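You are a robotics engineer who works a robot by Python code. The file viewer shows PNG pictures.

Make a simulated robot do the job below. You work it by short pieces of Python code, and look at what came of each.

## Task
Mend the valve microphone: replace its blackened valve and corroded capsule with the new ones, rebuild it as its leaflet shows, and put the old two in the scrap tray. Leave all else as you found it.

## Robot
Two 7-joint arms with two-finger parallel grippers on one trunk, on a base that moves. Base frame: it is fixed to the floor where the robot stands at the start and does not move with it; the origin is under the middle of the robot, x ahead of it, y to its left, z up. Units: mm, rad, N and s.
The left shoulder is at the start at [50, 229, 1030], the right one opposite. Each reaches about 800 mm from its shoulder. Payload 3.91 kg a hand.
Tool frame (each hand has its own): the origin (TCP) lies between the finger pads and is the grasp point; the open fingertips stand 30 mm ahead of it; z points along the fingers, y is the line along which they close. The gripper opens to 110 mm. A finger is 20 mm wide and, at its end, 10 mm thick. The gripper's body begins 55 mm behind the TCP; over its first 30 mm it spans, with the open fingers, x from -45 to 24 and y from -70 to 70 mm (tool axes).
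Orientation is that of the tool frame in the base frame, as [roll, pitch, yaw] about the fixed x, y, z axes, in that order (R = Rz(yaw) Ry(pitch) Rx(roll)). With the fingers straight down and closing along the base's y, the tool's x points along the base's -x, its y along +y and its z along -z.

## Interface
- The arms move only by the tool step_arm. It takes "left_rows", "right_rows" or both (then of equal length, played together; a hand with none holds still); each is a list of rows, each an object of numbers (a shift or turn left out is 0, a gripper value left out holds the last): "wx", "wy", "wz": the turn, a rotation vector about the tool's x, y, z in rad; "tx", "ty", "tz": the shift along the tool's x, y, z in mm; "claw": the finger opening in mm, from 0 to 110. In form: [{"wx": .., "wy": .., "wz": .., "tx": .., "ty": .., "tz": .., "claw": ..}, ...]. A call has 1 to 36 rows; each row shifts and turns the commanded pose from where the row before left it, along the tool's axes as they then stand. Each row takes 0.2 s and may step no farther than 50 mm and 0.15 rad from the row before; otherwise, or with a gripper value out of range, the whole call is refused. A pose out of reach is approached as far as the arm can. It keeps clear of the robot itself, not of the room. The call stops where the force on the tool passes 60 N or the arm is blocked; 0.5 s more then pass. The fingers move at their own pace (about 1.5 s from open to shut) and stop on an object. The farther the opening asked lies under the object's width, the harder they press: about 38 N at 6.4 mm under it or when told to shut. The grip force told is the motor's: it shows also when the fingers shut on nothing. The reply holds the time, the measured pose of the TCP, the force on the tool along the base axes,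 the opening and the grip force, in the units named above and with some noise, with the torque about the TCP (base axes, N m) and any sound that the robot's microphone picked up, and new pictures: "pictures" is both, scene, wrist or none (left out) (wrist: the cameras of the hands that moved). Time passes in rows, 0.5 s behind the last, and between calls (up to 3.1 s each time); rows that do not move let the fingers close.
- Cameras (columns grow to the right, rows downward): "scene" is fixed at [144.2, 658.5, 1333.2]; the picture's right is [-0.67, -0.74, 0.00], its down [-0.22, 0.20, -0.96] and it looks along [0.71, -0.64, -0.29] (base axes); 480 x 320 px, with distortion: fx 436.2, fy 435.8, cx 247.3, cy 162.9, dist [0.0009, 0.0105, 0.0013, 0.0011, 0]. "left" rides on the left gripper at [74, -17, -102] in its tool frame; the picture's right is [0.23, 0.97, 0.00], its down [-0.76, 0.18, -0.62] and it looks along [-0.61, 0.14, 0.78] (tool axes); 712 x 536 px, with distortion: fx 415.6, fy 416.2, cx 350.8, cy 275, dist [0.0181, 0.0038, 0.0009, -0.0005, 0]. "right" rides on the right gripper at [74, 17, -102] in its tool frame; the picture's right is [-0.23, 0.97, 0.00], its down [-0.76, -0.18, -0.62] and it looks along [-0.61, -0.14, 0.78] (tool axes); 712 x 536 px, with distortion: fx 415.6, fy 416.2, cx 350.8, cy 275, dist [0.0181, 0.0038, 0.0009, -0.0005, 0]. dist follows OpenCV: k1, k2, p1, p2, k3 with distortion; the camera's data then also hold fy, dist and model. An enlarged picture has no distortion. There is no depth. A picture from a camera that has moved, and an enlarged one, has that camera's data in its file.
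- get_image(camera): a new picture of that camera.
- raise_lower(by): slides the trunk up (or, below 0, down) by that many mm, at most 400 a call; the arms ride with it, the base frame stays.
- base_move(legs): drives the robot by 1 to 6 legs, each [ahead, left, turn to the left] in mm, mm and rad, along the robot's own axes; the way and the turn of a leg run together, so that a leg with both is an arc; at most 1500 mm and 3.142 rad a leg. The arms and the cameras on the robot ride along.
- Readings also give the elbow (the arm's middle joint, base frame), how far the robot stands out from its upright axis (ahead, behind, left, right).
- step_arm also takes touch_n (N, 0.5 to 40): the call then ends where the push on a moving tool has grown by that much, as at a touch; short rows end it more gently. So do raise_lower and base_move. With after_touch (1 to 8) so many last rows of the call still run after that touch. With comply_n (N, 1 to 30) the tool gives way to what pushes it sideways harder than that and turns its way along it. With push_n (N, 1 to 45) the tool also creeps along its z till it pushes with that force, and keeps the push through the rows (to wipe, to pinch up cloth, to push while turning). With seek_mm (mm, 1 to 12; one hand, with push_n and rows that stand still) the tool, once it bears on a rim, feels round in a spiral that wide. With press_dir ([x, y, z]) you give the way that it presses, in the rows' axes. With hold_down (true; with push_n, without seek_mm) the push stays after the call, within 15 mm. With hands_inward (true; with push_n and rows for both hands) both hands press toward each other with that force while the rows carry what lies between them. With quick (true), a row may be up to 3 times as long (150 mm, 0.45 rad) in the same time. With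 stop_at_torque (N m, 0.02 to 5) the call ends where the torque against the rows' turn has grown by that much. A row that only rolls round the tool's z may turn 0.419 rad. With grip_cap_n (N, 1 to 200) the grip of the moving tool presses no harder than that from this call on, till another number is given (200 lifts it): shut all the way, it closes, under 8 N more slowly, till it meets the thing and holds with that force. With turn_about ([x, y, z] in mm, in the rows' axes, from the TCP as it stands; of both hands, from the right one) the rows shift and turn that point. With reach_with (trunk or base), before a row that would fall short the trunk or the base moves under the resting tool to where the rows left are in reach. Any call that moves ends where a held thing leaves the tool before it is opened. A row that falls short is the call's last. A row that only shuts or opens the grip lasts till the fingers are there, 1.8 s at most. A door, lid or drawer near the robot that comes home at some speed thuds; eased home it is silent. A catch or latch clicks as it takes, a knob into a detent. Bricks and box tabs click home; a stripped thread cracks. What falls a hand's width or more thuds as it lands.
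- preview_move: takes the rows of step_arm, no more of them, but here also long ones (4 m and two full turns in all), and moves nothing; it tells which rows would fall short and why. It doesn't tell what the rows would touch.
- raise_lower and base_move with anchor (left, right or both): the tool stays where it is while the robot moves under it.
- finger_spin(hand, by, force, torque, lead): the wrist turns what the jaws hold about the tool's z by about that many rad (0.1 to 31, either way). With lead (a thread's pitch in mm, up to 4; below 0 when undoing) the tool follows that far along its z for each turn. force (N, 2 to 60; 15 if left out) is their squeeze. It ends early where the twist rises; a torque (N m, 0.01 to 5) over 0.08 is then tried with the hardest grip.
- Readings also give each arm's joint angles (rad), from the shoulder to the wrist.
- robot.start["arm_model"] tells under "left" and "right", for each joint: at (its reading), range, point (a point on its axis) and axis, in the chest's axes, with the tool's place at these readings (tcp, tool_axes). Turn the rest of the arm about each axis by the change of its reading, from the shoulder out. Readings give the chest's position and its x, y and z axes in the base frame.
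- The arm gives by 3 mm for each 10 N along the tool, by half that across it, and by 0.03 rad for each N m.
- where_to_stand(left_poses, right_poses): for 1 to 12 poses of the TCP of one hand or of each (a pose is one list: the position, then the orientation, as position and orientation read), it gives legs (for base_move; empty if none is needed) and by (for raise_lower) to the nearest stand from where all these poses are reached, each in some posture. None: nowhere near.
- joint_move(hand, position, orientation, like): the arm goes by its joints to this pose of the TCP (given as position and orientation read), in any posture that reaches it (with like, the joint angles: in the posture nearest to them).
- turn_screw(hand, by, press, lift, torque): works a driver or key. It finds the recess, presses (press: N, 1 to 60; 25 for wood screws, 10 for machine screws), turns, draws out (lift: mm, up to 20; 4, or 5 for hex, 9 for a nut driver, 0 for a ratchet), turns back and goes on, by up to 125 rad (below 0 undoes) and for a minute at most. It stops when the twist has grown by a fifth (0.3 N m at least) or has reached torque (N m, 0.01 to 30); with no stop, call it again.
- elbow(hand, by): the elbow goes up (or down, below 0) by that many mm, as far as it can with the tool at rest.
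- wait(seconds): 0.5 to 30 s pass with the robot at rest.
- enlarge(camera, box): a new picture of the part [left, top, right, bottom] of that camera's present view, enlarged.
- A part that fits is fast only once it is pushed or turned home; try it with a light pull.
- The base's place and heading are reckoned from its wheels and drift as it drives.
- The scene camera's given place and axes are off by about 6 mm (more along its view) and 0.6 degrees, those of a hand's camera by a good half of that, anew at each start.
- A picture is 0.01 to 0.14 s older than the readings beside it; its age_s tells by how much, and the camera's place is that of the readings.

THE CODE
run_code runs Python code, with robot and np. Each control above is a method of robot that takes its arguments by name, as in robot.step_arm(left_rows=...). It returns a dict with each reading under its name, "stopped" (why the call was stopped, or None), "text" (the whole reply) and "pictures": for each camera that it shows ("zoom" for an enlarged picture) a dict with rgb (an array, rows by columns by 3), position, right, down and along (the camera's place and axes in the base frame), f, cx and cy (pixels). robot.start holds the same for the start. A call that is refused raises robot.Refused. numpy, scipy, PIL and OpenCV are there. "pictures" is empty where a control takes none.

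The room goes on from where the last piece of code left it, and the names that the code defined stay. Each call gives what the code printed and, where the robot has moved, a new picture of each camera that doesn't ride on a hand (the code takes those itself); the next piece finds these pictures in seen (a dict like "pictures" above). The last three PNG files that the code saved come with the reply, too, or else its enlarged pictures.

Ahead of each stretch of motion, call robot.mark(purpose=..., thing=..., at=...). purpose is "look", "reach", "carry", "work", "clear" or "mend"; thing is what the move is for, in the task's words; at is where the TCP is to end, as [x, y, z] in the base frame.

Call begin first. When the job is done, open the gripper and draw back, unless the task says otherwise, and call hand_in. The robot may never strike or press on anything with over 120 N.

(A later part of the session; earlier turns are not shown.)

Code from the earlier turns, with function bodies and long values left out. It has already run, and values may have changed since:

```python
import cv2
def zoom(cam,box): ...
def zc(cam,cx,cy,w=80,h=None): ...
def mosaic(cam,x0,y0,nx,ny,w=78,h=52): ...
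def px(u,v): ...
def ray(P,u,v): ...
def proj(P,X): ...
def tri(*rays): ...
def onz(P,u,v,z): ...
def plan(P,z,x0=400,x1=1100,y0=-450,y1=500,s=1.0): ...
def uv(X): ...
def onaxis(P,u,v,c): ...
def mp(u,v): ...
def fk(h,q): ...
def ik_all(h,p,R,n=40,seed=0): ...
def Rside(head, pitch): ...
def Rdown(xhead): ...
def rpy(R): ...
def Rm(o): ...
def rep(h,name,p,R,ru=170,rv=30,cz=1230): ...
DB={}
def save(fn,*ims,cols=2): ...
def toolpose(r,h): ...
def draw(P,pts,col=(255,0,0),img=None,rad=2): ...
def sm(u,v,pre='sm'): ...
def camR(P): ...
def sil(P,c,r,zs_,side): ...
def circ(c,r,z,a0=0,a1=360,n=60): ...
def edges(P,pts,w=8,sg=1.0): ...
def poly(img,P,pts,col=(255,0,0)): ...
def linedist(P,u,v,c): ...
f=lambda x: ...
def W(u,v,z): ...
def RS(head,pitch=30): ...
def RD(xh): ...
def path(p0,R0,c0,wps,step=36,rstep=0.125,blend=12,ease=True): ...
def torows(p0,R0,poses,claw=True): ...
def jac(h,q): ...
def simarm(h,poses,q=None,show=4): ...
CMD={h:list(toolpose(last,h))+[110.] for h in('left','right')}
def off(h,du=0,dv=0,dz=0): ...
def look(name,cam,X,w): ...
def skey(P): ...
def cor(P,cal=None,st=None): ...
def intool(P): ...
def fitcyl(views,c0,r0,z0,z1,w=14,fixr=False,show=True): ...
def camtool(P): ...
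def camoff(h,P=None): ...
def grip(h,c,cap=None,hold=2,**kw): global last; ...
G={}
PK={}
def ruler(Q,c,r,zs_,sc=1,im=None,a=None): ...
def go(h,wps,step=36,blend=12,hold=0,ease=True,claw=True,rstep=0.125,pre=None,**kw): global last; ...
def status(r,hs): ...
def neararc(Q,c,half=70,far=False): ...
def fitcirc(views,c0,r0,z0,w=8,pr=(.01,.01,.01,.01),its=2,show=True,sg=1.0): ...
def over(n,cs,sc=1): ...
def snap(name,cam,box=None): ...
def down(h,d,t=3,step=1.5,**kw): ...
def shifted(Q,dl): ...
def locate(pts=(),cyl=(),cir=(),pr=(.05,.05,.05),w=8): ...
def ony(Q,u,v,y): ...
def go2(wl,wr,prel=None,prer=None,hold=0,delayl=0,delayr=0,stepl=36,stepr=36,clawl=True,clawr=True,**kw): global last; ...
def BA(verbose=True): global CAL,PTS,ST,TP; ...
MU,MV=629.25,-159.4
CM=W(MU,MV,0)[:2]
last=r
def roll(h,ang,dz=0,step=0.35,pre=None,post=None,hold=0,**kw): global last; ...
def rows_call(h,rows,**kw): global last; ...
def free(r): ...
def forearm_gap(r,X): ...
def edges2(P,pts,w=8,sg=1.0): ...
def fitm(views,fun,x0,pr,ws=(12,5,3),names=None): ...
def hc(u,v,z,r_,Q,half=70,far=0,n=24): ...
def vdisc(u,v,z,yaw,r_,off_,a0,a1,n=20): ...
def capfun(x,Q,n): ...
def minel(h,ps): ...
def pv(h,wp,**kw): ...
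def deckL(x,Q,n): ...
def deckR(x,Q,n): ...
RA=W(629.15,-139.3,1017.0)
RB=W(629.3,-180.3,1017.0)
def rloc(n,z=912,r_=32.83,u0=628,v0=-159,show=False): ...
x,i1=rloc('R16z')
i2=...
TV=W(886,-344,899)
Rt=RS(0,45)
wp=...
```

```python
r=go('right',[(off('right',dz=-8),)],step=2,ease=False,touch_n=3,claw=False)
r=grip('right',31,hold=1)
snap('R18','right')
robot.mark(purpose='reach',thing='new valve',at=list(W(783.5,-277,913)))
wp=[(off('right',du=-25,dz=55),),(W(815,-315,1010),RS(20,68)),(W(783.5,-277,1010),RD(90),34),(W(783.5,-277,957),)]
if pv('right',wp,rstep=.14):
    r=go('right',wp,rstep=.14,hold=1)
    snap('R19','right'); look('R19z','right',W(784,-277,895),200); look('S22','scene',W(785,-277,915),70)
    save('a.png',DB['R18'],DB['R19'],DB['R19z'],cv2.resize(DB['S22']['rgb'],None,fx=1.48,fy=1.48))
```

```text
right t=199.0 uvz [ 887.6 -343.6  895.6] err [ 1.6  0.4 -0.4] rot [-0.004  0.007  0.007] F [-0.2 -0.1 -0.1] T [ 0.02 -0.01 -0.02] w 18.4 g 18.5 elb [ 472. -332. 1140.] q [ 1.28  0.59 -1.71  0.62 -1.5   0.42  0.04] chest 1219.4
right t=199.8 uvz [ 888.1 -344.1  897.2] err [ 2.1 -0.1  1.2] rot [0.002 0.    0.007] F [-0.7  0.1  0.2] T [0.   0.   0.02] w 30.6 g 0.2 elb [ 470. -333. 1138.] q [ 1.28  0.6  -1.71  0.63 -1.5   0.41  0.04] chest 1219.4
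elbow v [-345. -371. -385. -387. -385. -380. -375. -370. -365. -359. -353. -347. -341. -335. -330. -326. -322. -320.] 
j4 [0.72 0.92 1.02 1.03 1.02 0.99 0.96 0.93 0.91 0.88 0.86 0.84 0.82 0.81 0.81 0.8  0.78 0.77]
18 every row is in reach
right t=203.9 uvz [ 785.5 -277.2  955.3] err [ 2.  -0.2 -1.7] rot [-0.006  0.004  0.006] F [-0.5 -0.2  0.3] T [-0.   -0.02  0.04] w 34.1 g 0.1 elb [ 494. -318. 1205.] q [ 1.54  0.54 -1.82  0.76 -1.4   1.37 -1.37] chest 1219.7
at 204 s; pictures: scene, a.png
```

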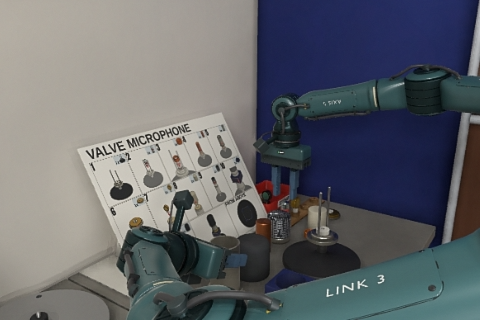

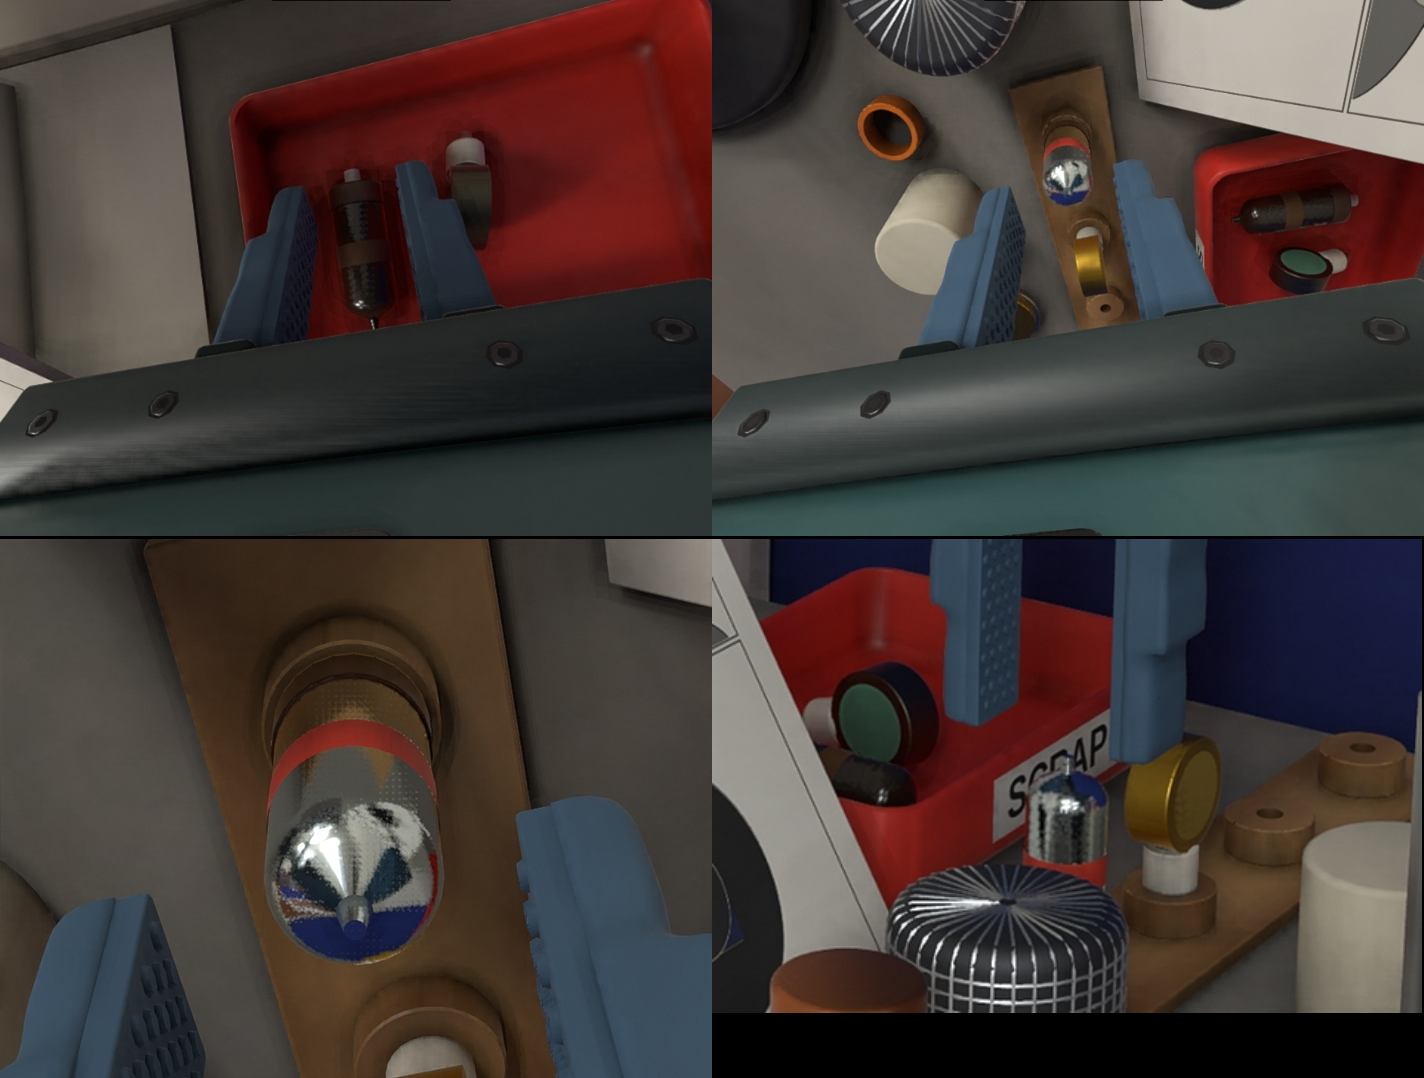

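```python
def up(Q,s): return dict(Q,rgb=cv2.resize(Q['rgb'],None,fx=s,fy=s,interpolation=cv2.INTER_CUBIC),f=Q['f']*s,cx=(Q['cx']+.5)*s-.5,cy=(Q['cy']+.5)*s-.5)
def rtips(h='right',w=None):
    p,R,c=CMD[h]; w=last[h+'_gripper_width'] if w is None else w
    return [p+R@[x,y,29.5] for x in(-10,10) for y in(-w/2-1.6,w/2+1.6)]
look('S23','scene',W(785,-277,922),40); Q2=up(cor(DB['S23']),2)
print(proj(Q2,rtips()),Q2['f']/np.linalg.norm(CMD['right'][0]-Q2['position']))
X,e=tri(ray(cor(DB['R19z']),355,390),ray(up(cor(DB['S22']),1.48),355,218)); print(uv(X),e)
print('old tip',onaxis(up(cor(DB['S18']),1.48),366,135,CM))
def valfun(x,Q,n):
    u,v,z=x[:3]; return [hc(u,v,z+x[3],x[5],Q,60),hc(u,v,z+x[4],x[5],Q,70),hc(u,v,z,x[6],Q,50)]
xv,i1=fitm(['R19z'],valfun,[783.5,-277,865,22.5,31,10.1,10.4],[.01,.01,2,.5,.5,.1,.1],ws=(12,5,3))
save('a.png',draw(Q2,rtips()+[X],rad=1)); save('b.png',*i1)
```

```text
[[694.1843 281.2989]
 [381.1603 204.7929]
 [599.5438 341.6063]
 [283.6916 262.8464]] 9.700331914986345
[ 784.1214 -278.6653  920.1379] [1.0, 1.0]
old tip (np.float64(985.5437973617497), np.float64(-0.1769322071596734))
fit [ 783.37 -278.87  865.     22.49   27.2    11.35   11.31] med res 0.07
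at 204 s; pictures: a.png, b.png
```

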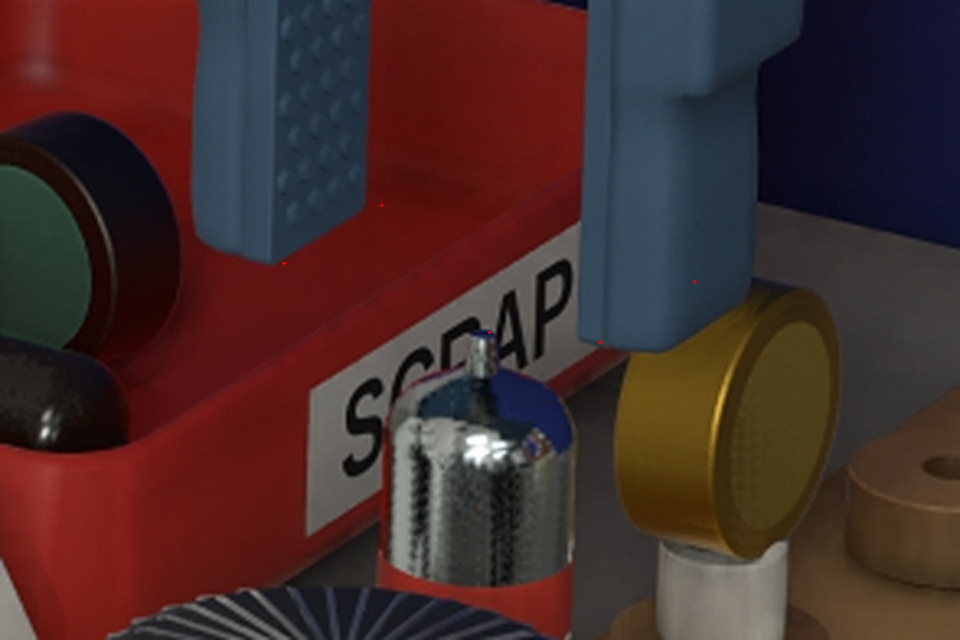

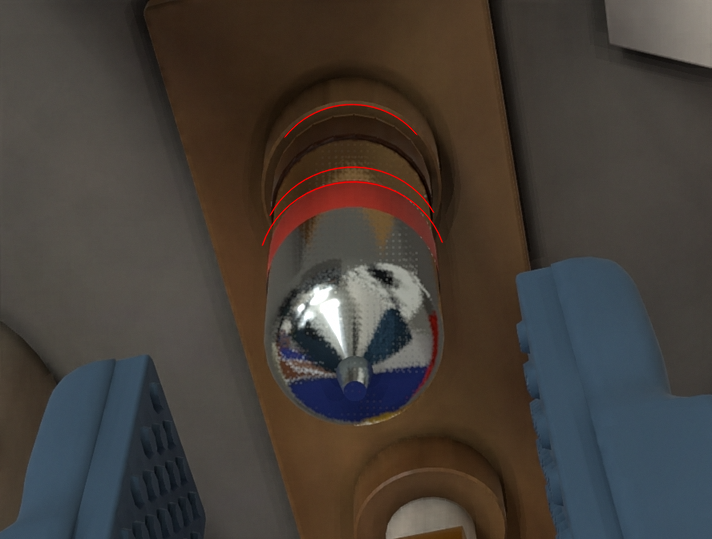

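```python
X=uv(onz(cor(DB['R19z']),355,390,920.1)); print(X)
G['nvalve']=W(X[0],X[1],914.5)
r=go('right',[(G['nvalve'],None,31)],step=16,hold=1)
r=grip('right',10,cap=20)
look('hold_nvalve0z','right',CMD['right'][0]-[0,0,18],200)
robot.mark(purpose='carry',thing='new valve',at=list(W(628.1,-158.4,980)))
r=go('right',[(off('right',dz=14),)],step=3.5,ease=False,touch_n=12,claw=False)
look('hold_nvalvez','right',CMD['right'][0]-[0,0,27],200)
save('a.png',DB['hold_nvalve0z'],DB['hold_ovalve0z'],DB['hold_nvalvez'],DB['hold_ovalvez'])
```

```text
[ 783.3863 -279.43    920.1   ]
right t=205.7 uvz [ 786.2 -278.9  914.1] err [ 2.8  0.5 -0.4] rot [-0.006  0.006  0.004] F [-0.  1.  1.] T [-0.01  0.02  0.  ] w 31.2 g 0.0 elb [ 496. -307. 1182.] q [ 1.45  0.5  -1.82  0.68 -1.4   1.31 -1.41] chest 1219.7
right t=207.3 uvz [ 786.2 -279.1  914. ] err [ 2.8  0.4 -0.5] rot [-0.004  0.004  0.004] F [0.2 1.  1.3] T [-0.01 -0.01  0.03] w 18.6 g 18.6 elb [ 494. -309. 1182.] q [ 1.45  0.5  -1.82  0.68 -1.4   1.31 -1.41] chest 1219.7
right t=208.5 uvz [ 785.6 -280.2  929.1] err [ 2.2 -0.7  0.6] rot [-0.006  0.006  0.004] F [-0.5  0.1  0.4] T [ 0.    0.01 -0.01] w 18.6 g 18.8 elb [ 495. -310. 1192.] q [ 1.48  0.52 -1.82  0.7  -1.4   1.33 -1.4 ] chest 1219.7
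at 209 s; pictures: scene, a.png
```

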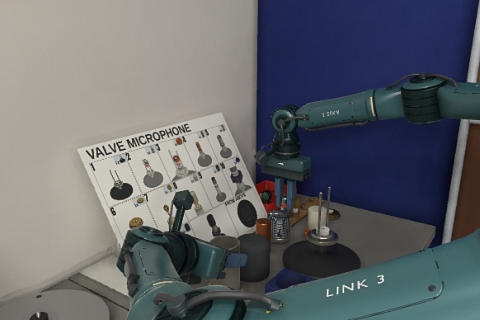

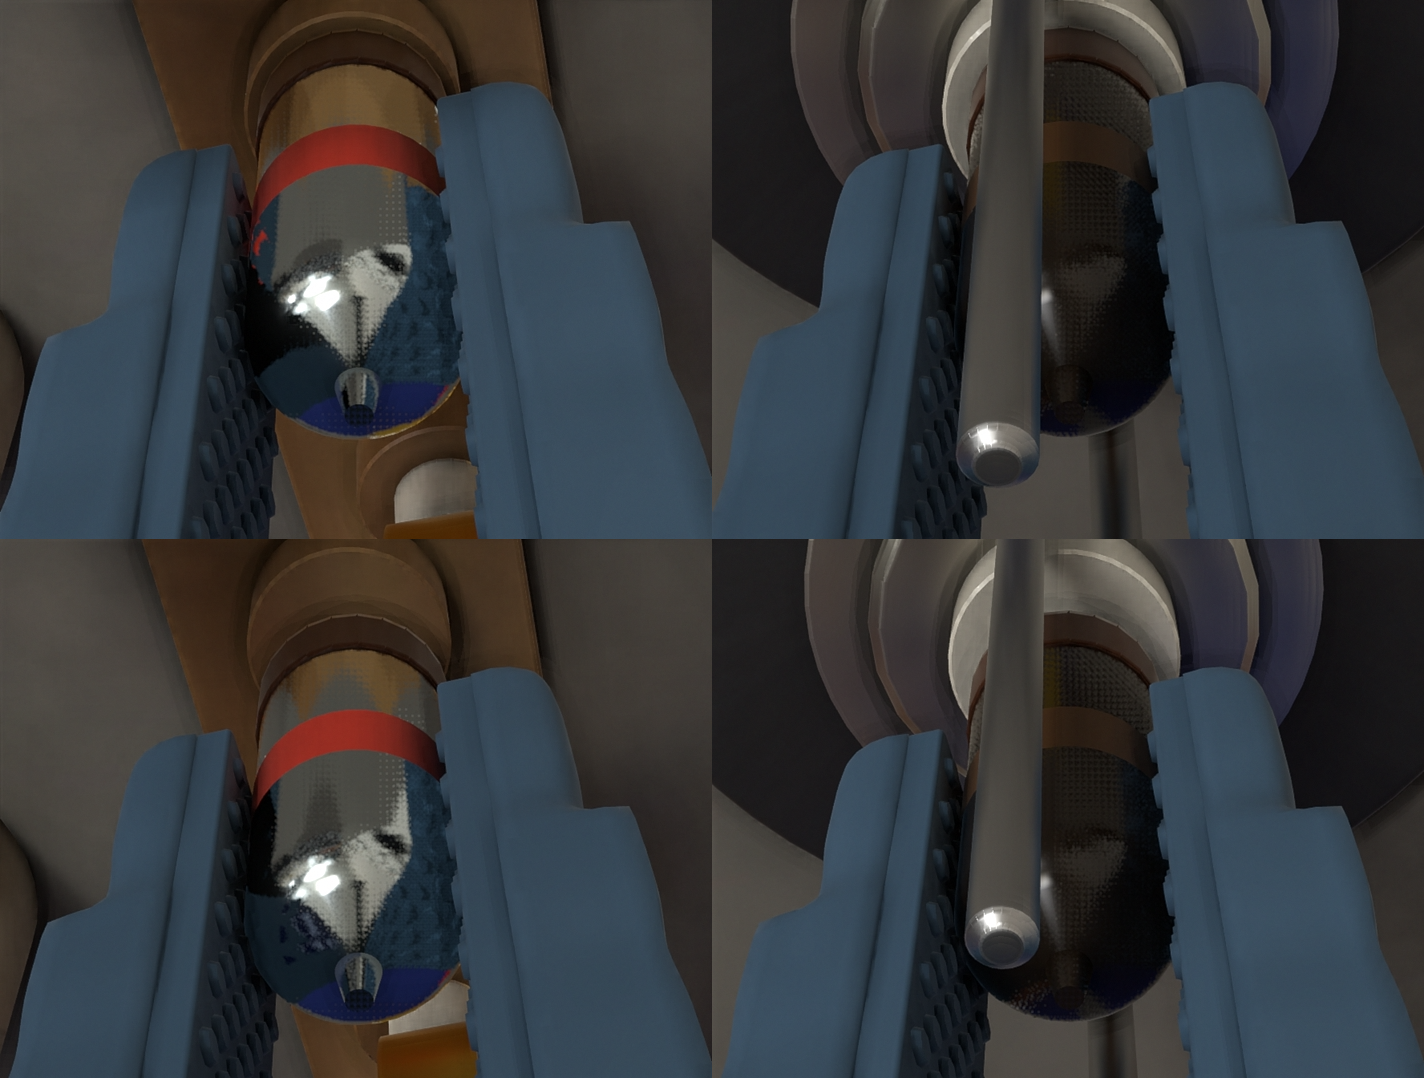

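```python
r=go('right',[(off('right',dz=75),),(W(700,-205,1088),),(W(628.1,-158.4,1090),),(W(628.1,-158.4,1040),None,None,24),(W(628.1,-158.4,992),None,None,14)],claw=False,hold=1)
look('V1','right',W(628.1,-158.4,965),200); look('S24','scene',W(MU,MV,935),40)
def plate(n):
    x,im=fitm([n],lambda x,Q,n:[circ(W(x[0],x[1],0),x[3],x[2],a,b,n=14) for a,b in ((-25,50),(150,215))],[628.2,-158.5,912,32.83],[.01,.01,3,3],ws=(14,5,3)); return x,im
def sock(n,z=931.5):
    x,im=fitm([n],lambda x,Q,n:[circ(W(x[0],x[1],0),x[3],x[2],a,b,n=14) for a,b in ((15,80),(135,190))],[628.2,-158.5,z,13.7],[.01,.01,3,1],ws=(10,5,3)); return x,im
xa,i1=plate('V1'); xb,i2=plate('hold_ovalvez'); xc_,_=plate('hold_ovalve0z')
save('a.png',*i1,*i2,up(DB['S24'],1.48),up(DB['S20'],1.48))
```

```text
right t=212.0 uvz [ 630.2 -158.3  991.5] err [ 2.1  0.1 -0.5] rot [-0.006  0.006  0.004] F [-0.2 -0.4 -0.5] T [0.01 0.01 0.04] w 18.6 g 18.9 elb [ 445. -385. 1240.] q [ 1.68  0.81 -1.85  1.78 -1.54  1.37 -0.62] chest 1223.1
fit [ 627.35 -159.83  912.01   33.14] med res 0.03
fit [ 627.54 -159.74  912.01   33.02] med res 0.03
fit [ 627.79 -158.99  912.01   33.01] med res 0.04
at 212 s; pictures: scene, a.png
```

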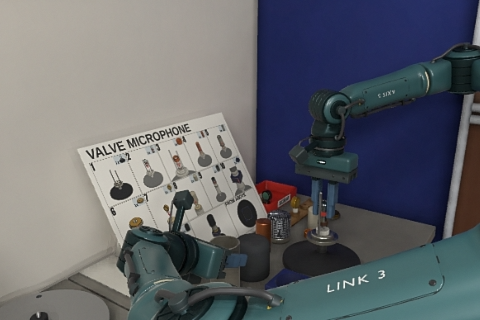

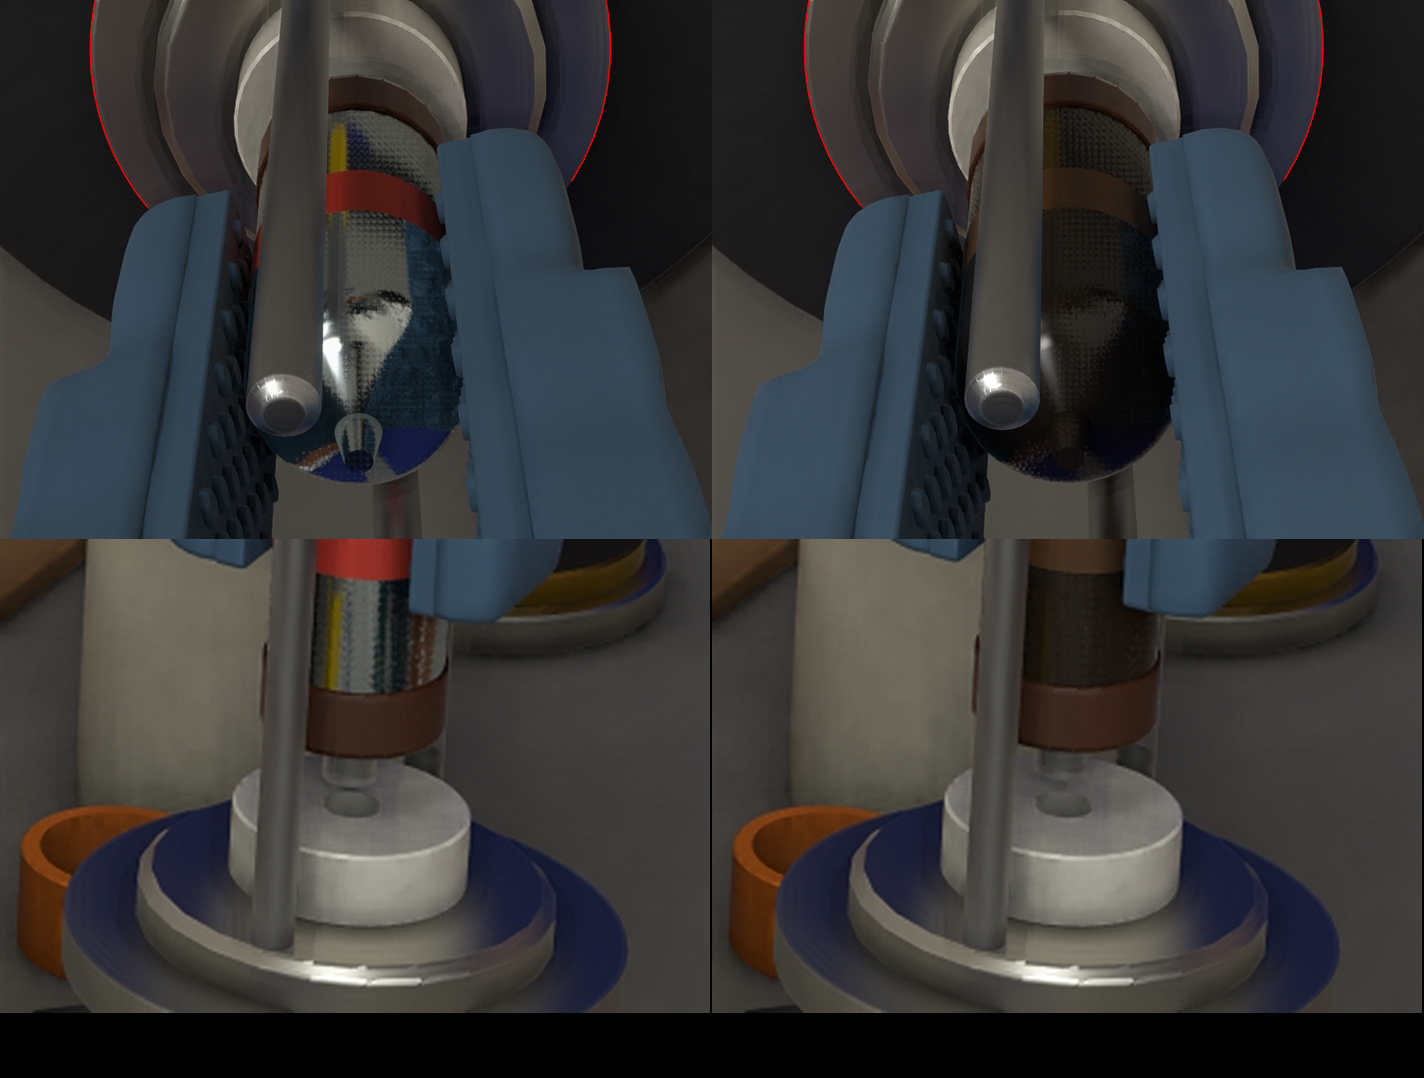

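```python
robot.mark(purpose='work',thing='new valve',at=list(W(627.8,-158.75,980)))
r=go('right',[(W(627.8,-158.75,990.5),),(W(627.8,-158.75,980.5),)],step=1.5,ease=False,touch_n=5,claw=False,grip_cap_n=26)
look('V2','right',CMD['right'][0]-[0,0,18],200); look('S25','scene',W(MU,MV,935),40)
save('a.png',DB['V2'],DB['hold_ovalve0z'],up(DB['S25'],1.48))
```

```text
right t=214.0 uvz [ 629.5 -160.   982.3] err [ 1.7 -1.3  1.8] rot [-0.006  0.004  0.004] F [0.4 0.2 1.9] T [-0.01  0.01  0.04] w 18.3 g 22.7 elb [ 444. -384. 1238.] q [ 1.66  0.81 -1.85  1.78 -1.55  1.35 -0.62] chest 1223.1
at 214 s; pictures: scene, a.png
```

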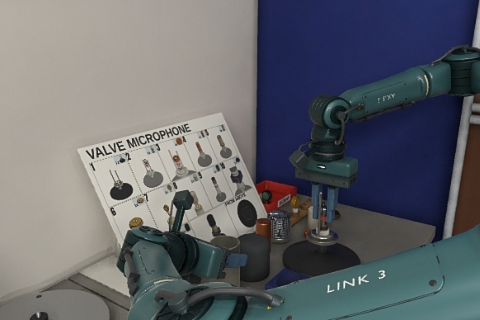

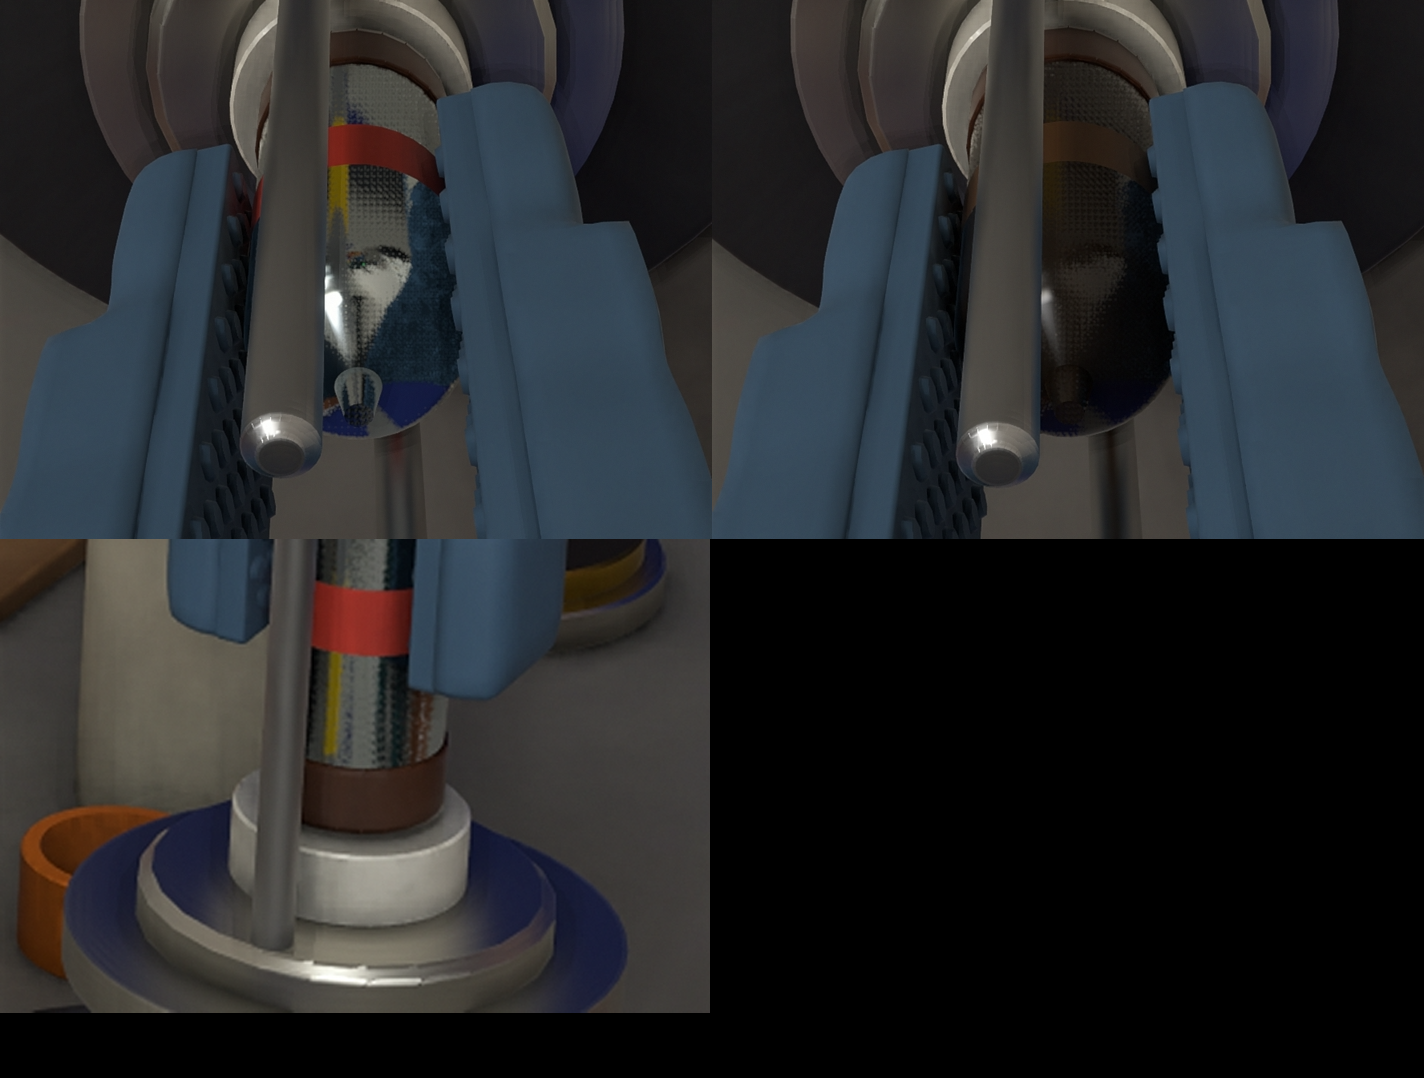

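```python
r=go('right',[(off('right',dz=-7.5),)],step=1.5,ease=False,claw=False,hold=2)
look('V3','right',W(627.8,-158.75,962)+[0,0,CMD['right'][0][2]-980],200); look('S26','scene',W(MU,MV,935),40)
save('a.png',DB['V3'],DB['hold_ovalve0z'],up(DB['S26'],1.48),up(DB['S25'],1.48))
```

```text
right t=215.4 uvz [ 629.2 -160.   981.8] err [ 1.4 -1.3  8.8] rot [-0.006 -0.002  0.005] F [-0.2 -1.1 14.6] T [-0.06  0.11 -0.05] w 18.3 g 21.9 elb [ 444. -386. 1238.] q [ 1.66  0.81 -1.85  1.78 -1.56  1.35 -0.62] chest 1222.8
  >> ['heard: snap']
at 215 s; pictures: scene, a.png
```

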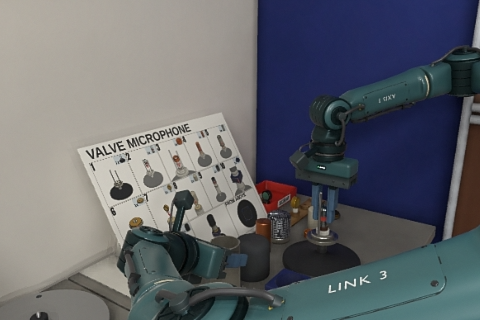

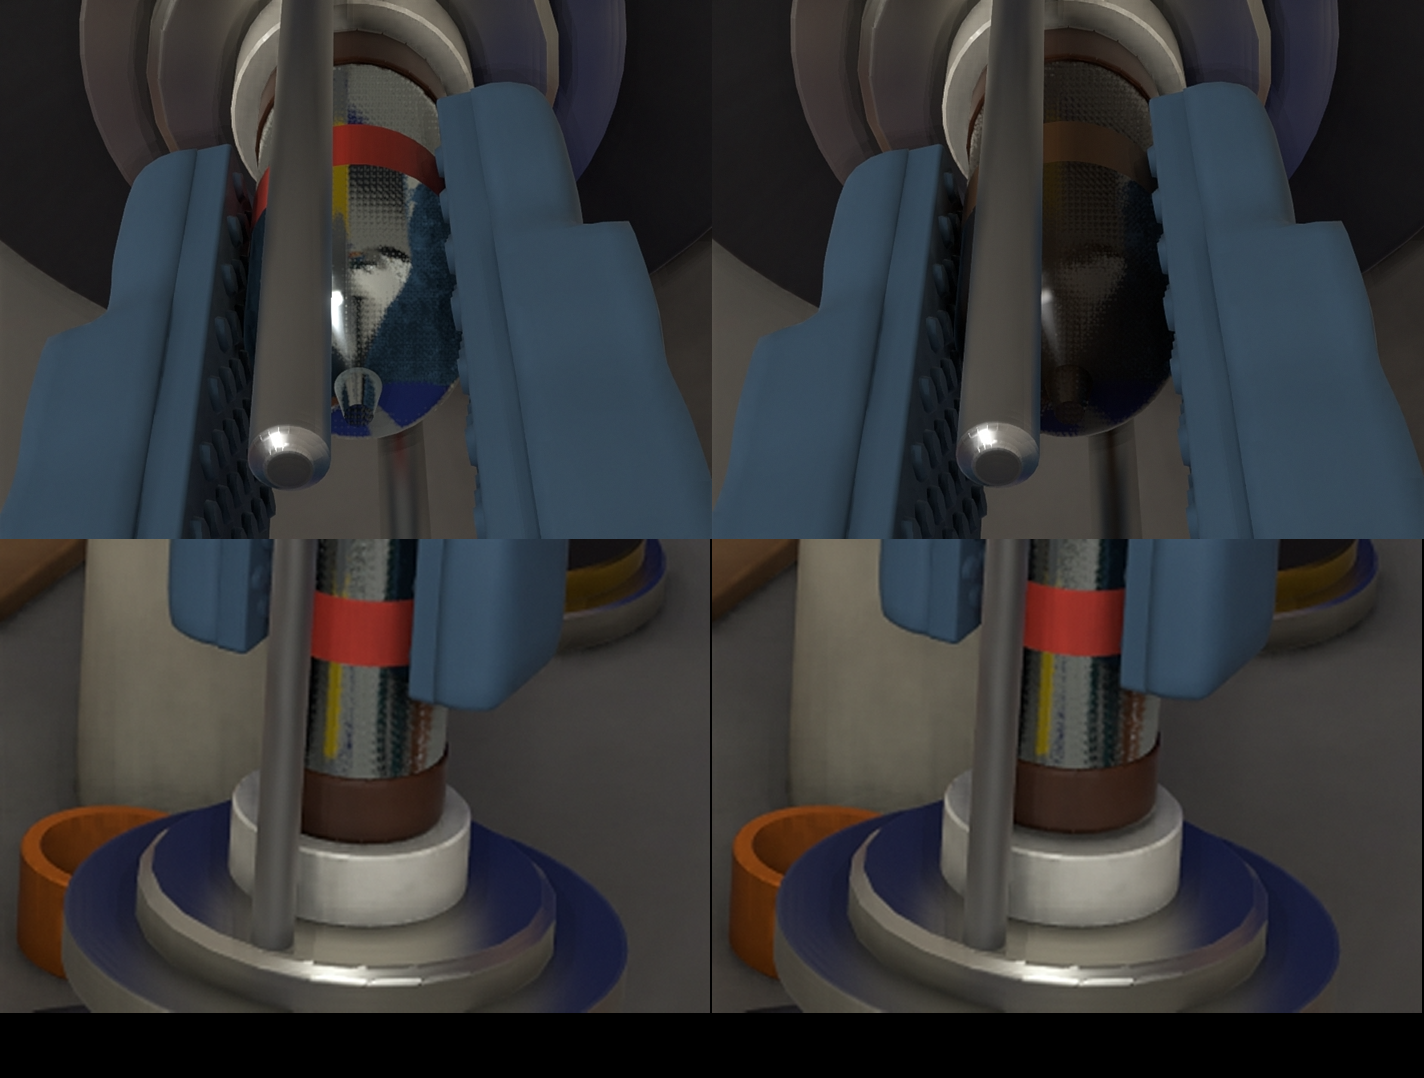

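```python
r=go('right',[(W(627.8,-158.75,982.5),)],step=3.2,ease=False,claw=False,hold=3)
look('S27','scene',W(MU,MV,935),40)
save('a.png',up(DB['S27'],1.48),up(DB['S26'],1.48))
```

```text
right t=216.7 uvz [ 629.3 -160.   981.8] err [ 1.5 -1.2 -0.7] rot [-0.006  0.002  0.002] F [ 0.   0.5 -5.6] T [ 0.03 -0.05 -0.06] w 18.3 g 22.6 elb [ 443. -387. 1238.] q [ 1.68  0.81 -1.88  1.78 -1.54  1.34 -0.61] chest 1220.1
at 217 s; pictures: scene, a.png
```

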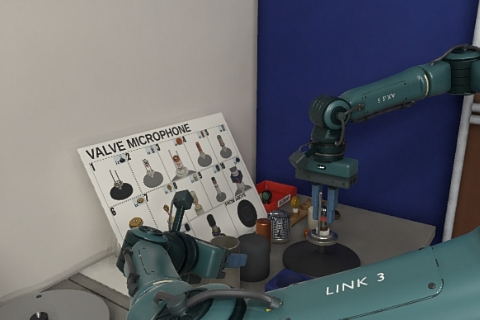

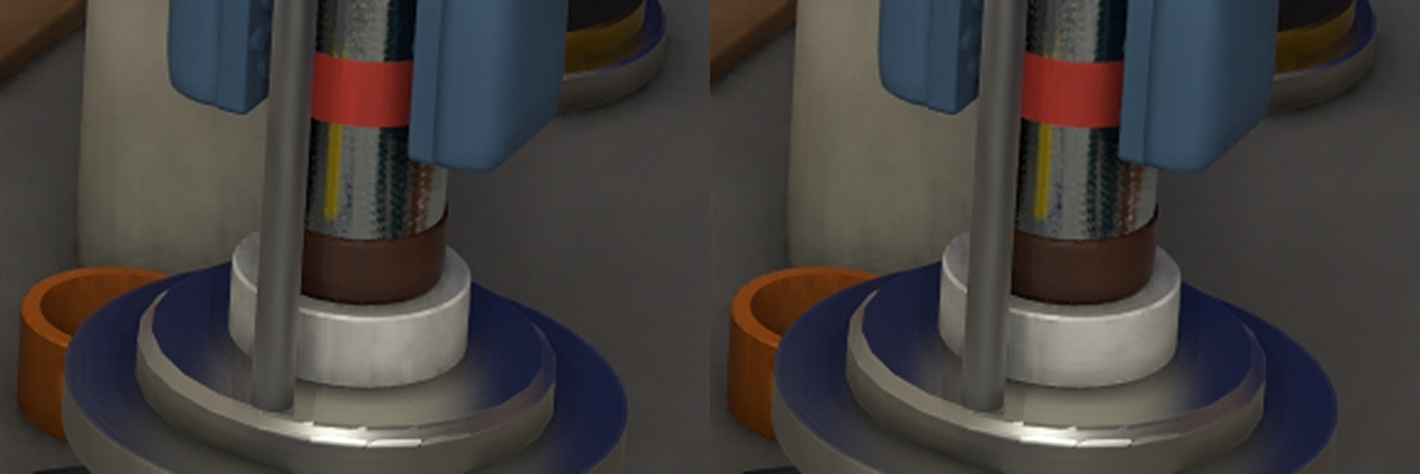

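```python
robot.mark(purpose='reach',thing='orange ring',at=list(PK['damper'][0]))
r=go('right',[(off('right',dz=-2.5),)],ease=False,claw=False)
r=go('right',[(W(627.8,-158.75,1066),None,None,26),(W(685,-230,1060),None,40),(PK['damper'][0]+[0,0,110],),(PK['damper'][0]+[0,0,24],)],pre=34,hold=1)
look('D1','right',W(702,-257,860),170)
def ringfit(n,u,v,z,ri=11.6,ro=13.7,ws=(14,5,3)):
    return fitm([n],lambda x,Q,n:[hc(x[0],x[1],x[2],x[3],Q,170,0,30),hc(x[0],x[1],x[2]-.3,x[4],Q,90,1,20)],[u,v,z,ri,ro],[.01,.01,3,.05,.05],ws=ws)
x,i1=ringfit('D1',702,-257,865.3)
x2,i2=ringfit('put_damper',702,-257,865.3,ws=(5,3,2))
save('a.png',*i1,*i2)
```

```text
right t=217.1 uvz [ 629.3 -160.   981.8] err [ 1.5 -1.2  1.8] rot [-0.006  0.002  0.002] F [-1.5 -0.7 -0.9] T [-0.    0.02 -0.04] w 18.3 g 21.6 elb [ 443. -387. 1238.] q [ 1.68  0.8  -1.88  1.78 -1.54  1.34 -0.62] chest 1220.3
right t=220.6 uvz [ 703.4 -259.1  909.3] err [ 1.4 -2.1  0.5] rot [-0.001 -0.003  0.005] F [-0.1 -0.1  0.6] T [ 0.01 -0.01 -0.02] w 39.5 g 0.1 elb [ 450. -383. 1201.] q [ 1.54  0.79 -1.9   1.32 -1.5   1.22 -1.05] chest 1215.4
fit [ 702.24 -256.61  865.3    12.02   13.13] med res 0.09
fit [ 701.85 -257.82  865.3    12.11   12.43] med res 0.12
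at 221 s; pictures: scene, a.png
```

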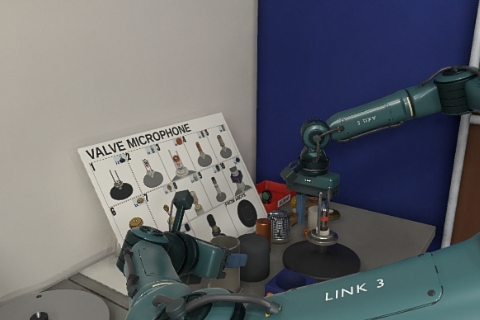

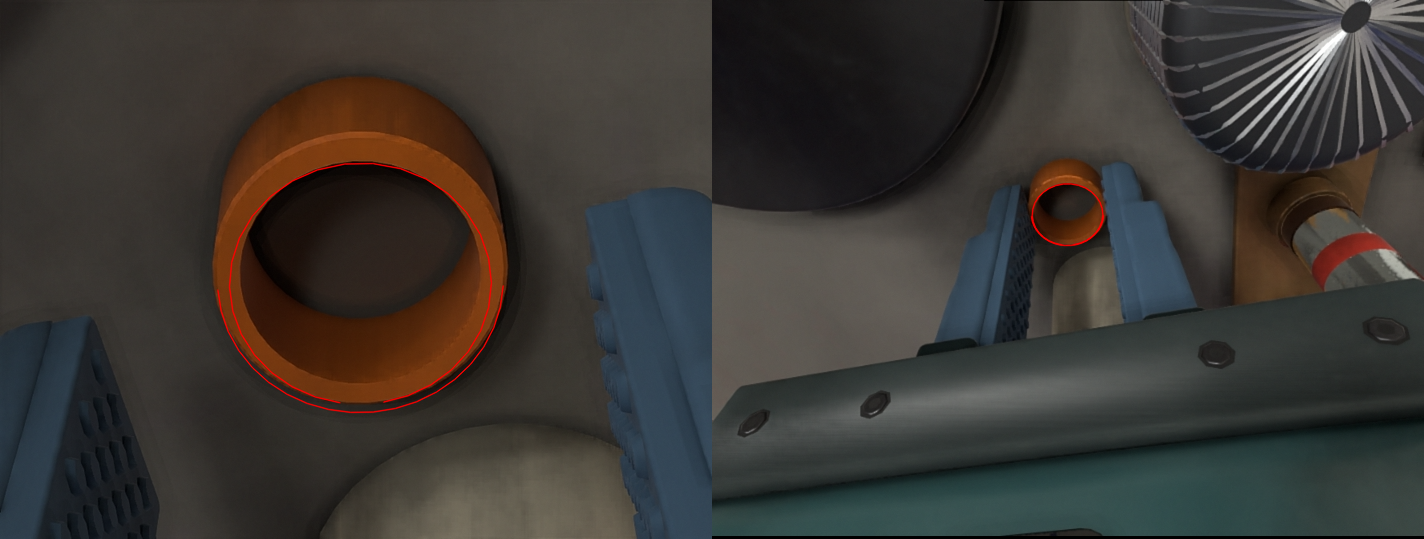

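```python
c=uv(onz(cor(DB['D1']),360.5,271,865.3)); print(c)
x,i1=ringfit('D1',c[0],c[1],865.3,11,13.4,ws=(6,3))
x2,i2=ringfit('put_damper',702,-256.6,865.3,11,13.4,ws=(2,2))
save('a.png',*i1,*i2)
```

```text
[ 702.6843 -254.9062  865.3   ]
fit [ 702.48 -255.42  865.3    10.95   13.41] med res 0.03
fit [ 702.06 -256.6   865.3    10.95   13.36] med res 0.06
at 221 s; pictures: a.png
```

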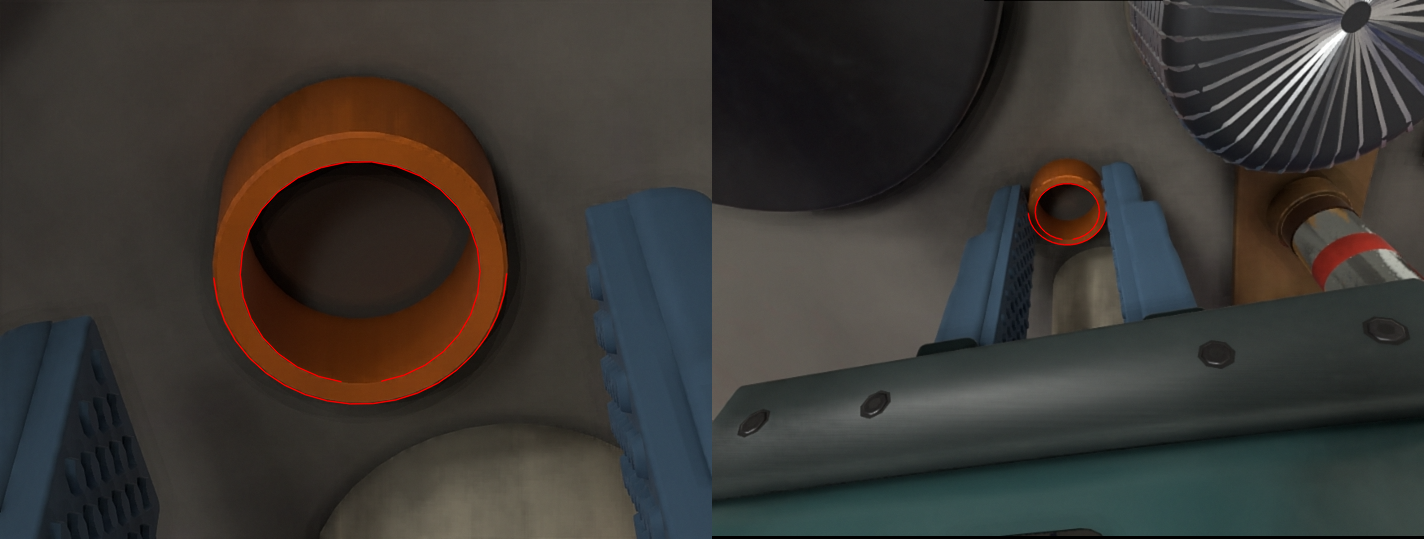

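```python
r=go('right',[(W(702.4,-255.8,884.8),None,36)],step=12,hold=1)
r=grip('right',16,cap=16)
robot.mark(purpose='carry',thing='orange ring',at=list(G['damper']))
r=go('right',[(W(702.4,-255.8,1000),),(W(680,-225,1064),),(W(627.8,-158.6,1066),),(W(627.8,-158.6,1022),None,None,20)],claw=False,hold=1)
look('D2','right',W(MU,MV,985),200); look('S28','scene',W(MU,MV,985),45)
zt_=1022-884.8+865.3
x,i1=ringfit('D2',627.8,-158.3,zt_,11,13.4,ws=(5,3))
snap('D2f','right'); look('D2p','right',W(MU,MV,940),260); xp,i2=rloc('D2p')
print(proj(cor(DB['D2']),[RA,W(MU,MV,985.6)]))
save('a.png',*i1,*i2,up(DB['S28'],1.48))
```

```text
right t=221.8 uvz [ 703.3 -256.8  884.8] err [ 0.9 -1.   0. ] rot [-0.001 -0.001  0.005] F [0.8 0.3 0.2] T [-0.04  0.    0.01] w 36.3 g 0.1 elb [ 451. -373. 1187.] q [ 1.49  0.77 -1.91  1.29 -1.52  1.18 -1.05] chest 1215.4
right t=223.2 uvz [ 703.8 -256.8  884.7] err [ 1.4 -1.  -0.1] rot [-0.001 -0.001  0.005] F [ 0.1 -0.5  0.7] T [ 0.02 -0.03 -0.06] w 25.9 g 14.0 elb [ 451. -373. 1187.] q [ 1.49  0.76 -1.91  1.28 -1.52  1.18 -1.05] chest 1215.4
right t=226.1 uvz [ 628.2 -158.3 1022.5] err [0.4 0.3 0.5] rot [-0.001 -0.001  0.005] F [ 0.2 -0.1  0.2] T [ 0.    0.   -0.04] w 25.9 g 13.9 elb [ 440. -388. 1253.] q [ 1.77  0.82 -1.84  1.8  -1.46  1.43 -0.62] chest 1211.0
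fit [ 627.66 -158.22 1002.5    11.03   13.46] med res 0.08
fit [ 628.06 -160.38  912.     32.92] med res 0.01
[[305.0555 235.6528]
 [355.5683 270.9454]]
at 226 s; pictures: scene, a.png
```

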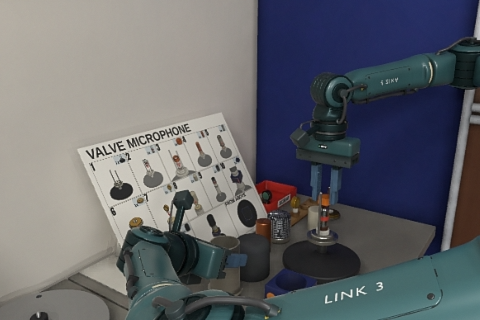

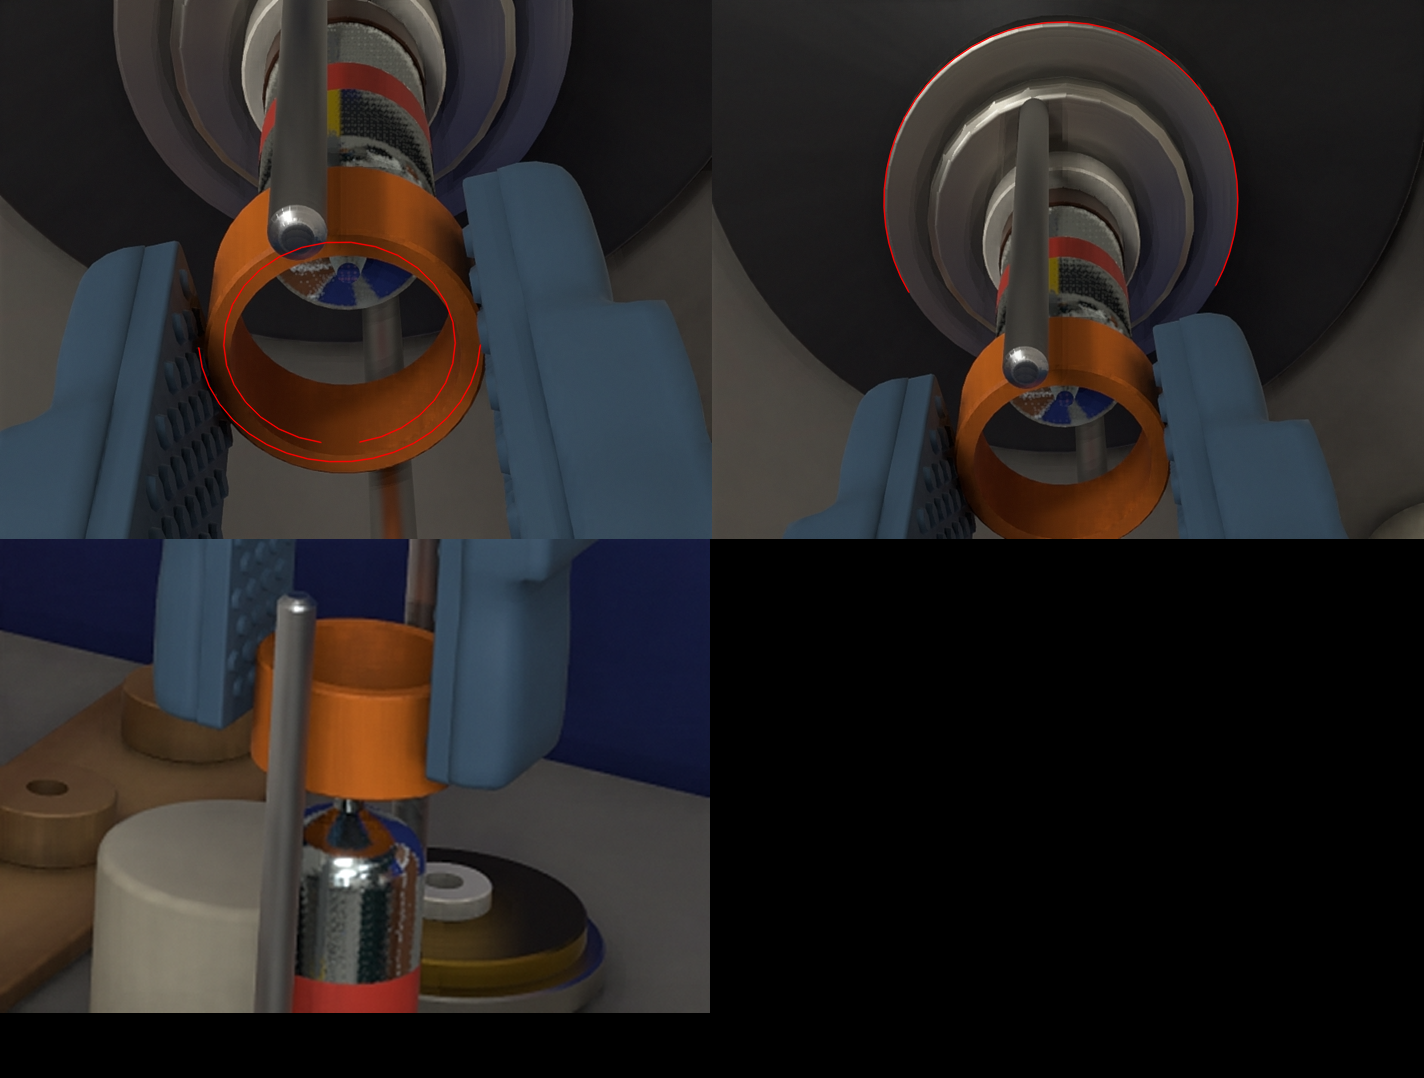

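```python
c=uv(onz(cor(DB['D2']),346,356,zt_)); x,i1=ringfit('D2',c[0],c[1],zt_,11,13.4,ws=(5,3))
t=uv(onz(cor(DB['D2']),348,273,985.6)); print(c,t,uv(onz(cor(DB['D2']),297,239,1016.7)))
dd=t[:2]-x[:2]; print(dd)
save('a.png',*i1)
```

```text
fit [ 627.91 -159.72 1002.5    11.04   13.49] med res 0.03
[ 628.1039 -159.3206 1002.5   ] [ 628.4263 -159.4528  985.6   ] [ 628.4122 -139.5807 1016.7   ]
[0.5205 0.2713]
at 226 s; pictures: a.png
```

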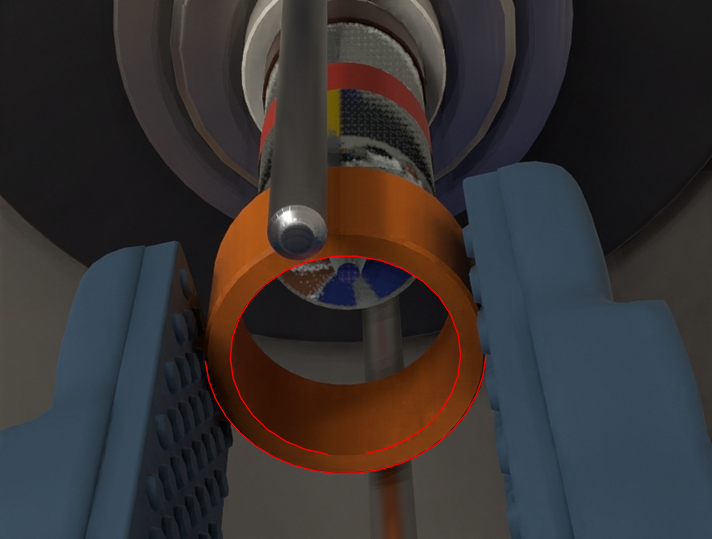

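```python
robot.mark(purpose='work',thing='orange ring',at=list(W(628.15,-158.6,966)))
r=go('right',[(W(628.15,-158.6,1016),None,None,4),(W(628.15,-158.6,972),None,None,5),(W(628.15,-158.6,963.5),None,None,1.5)],ease=False,touch_n=6,claw=False)
look('D3','right',CMD['right'][0]-[0,0,17],200); look('S29','scene',W(MU,MV,940),45)
save('a.png',DB['D3'],DB['hold_damper0z'],up(DB['S29'],1.48))
```

```text
right t=229.6 uvz [ 629.3 -158.2  965.6] err [1.2 0.4 2.1] rot [0.001 0.002 0.003] F [-0.3  2.4  3. ] T [0.06 0.03 0.01] w 25.9 g 13.6 elb [ 446. -387. 1230.] q [ 1.67  0.8  -1.89  1.77 -1.55  1.31 -0.62] chest 1215.3
at 230 s; pictures: scene, a.png
```

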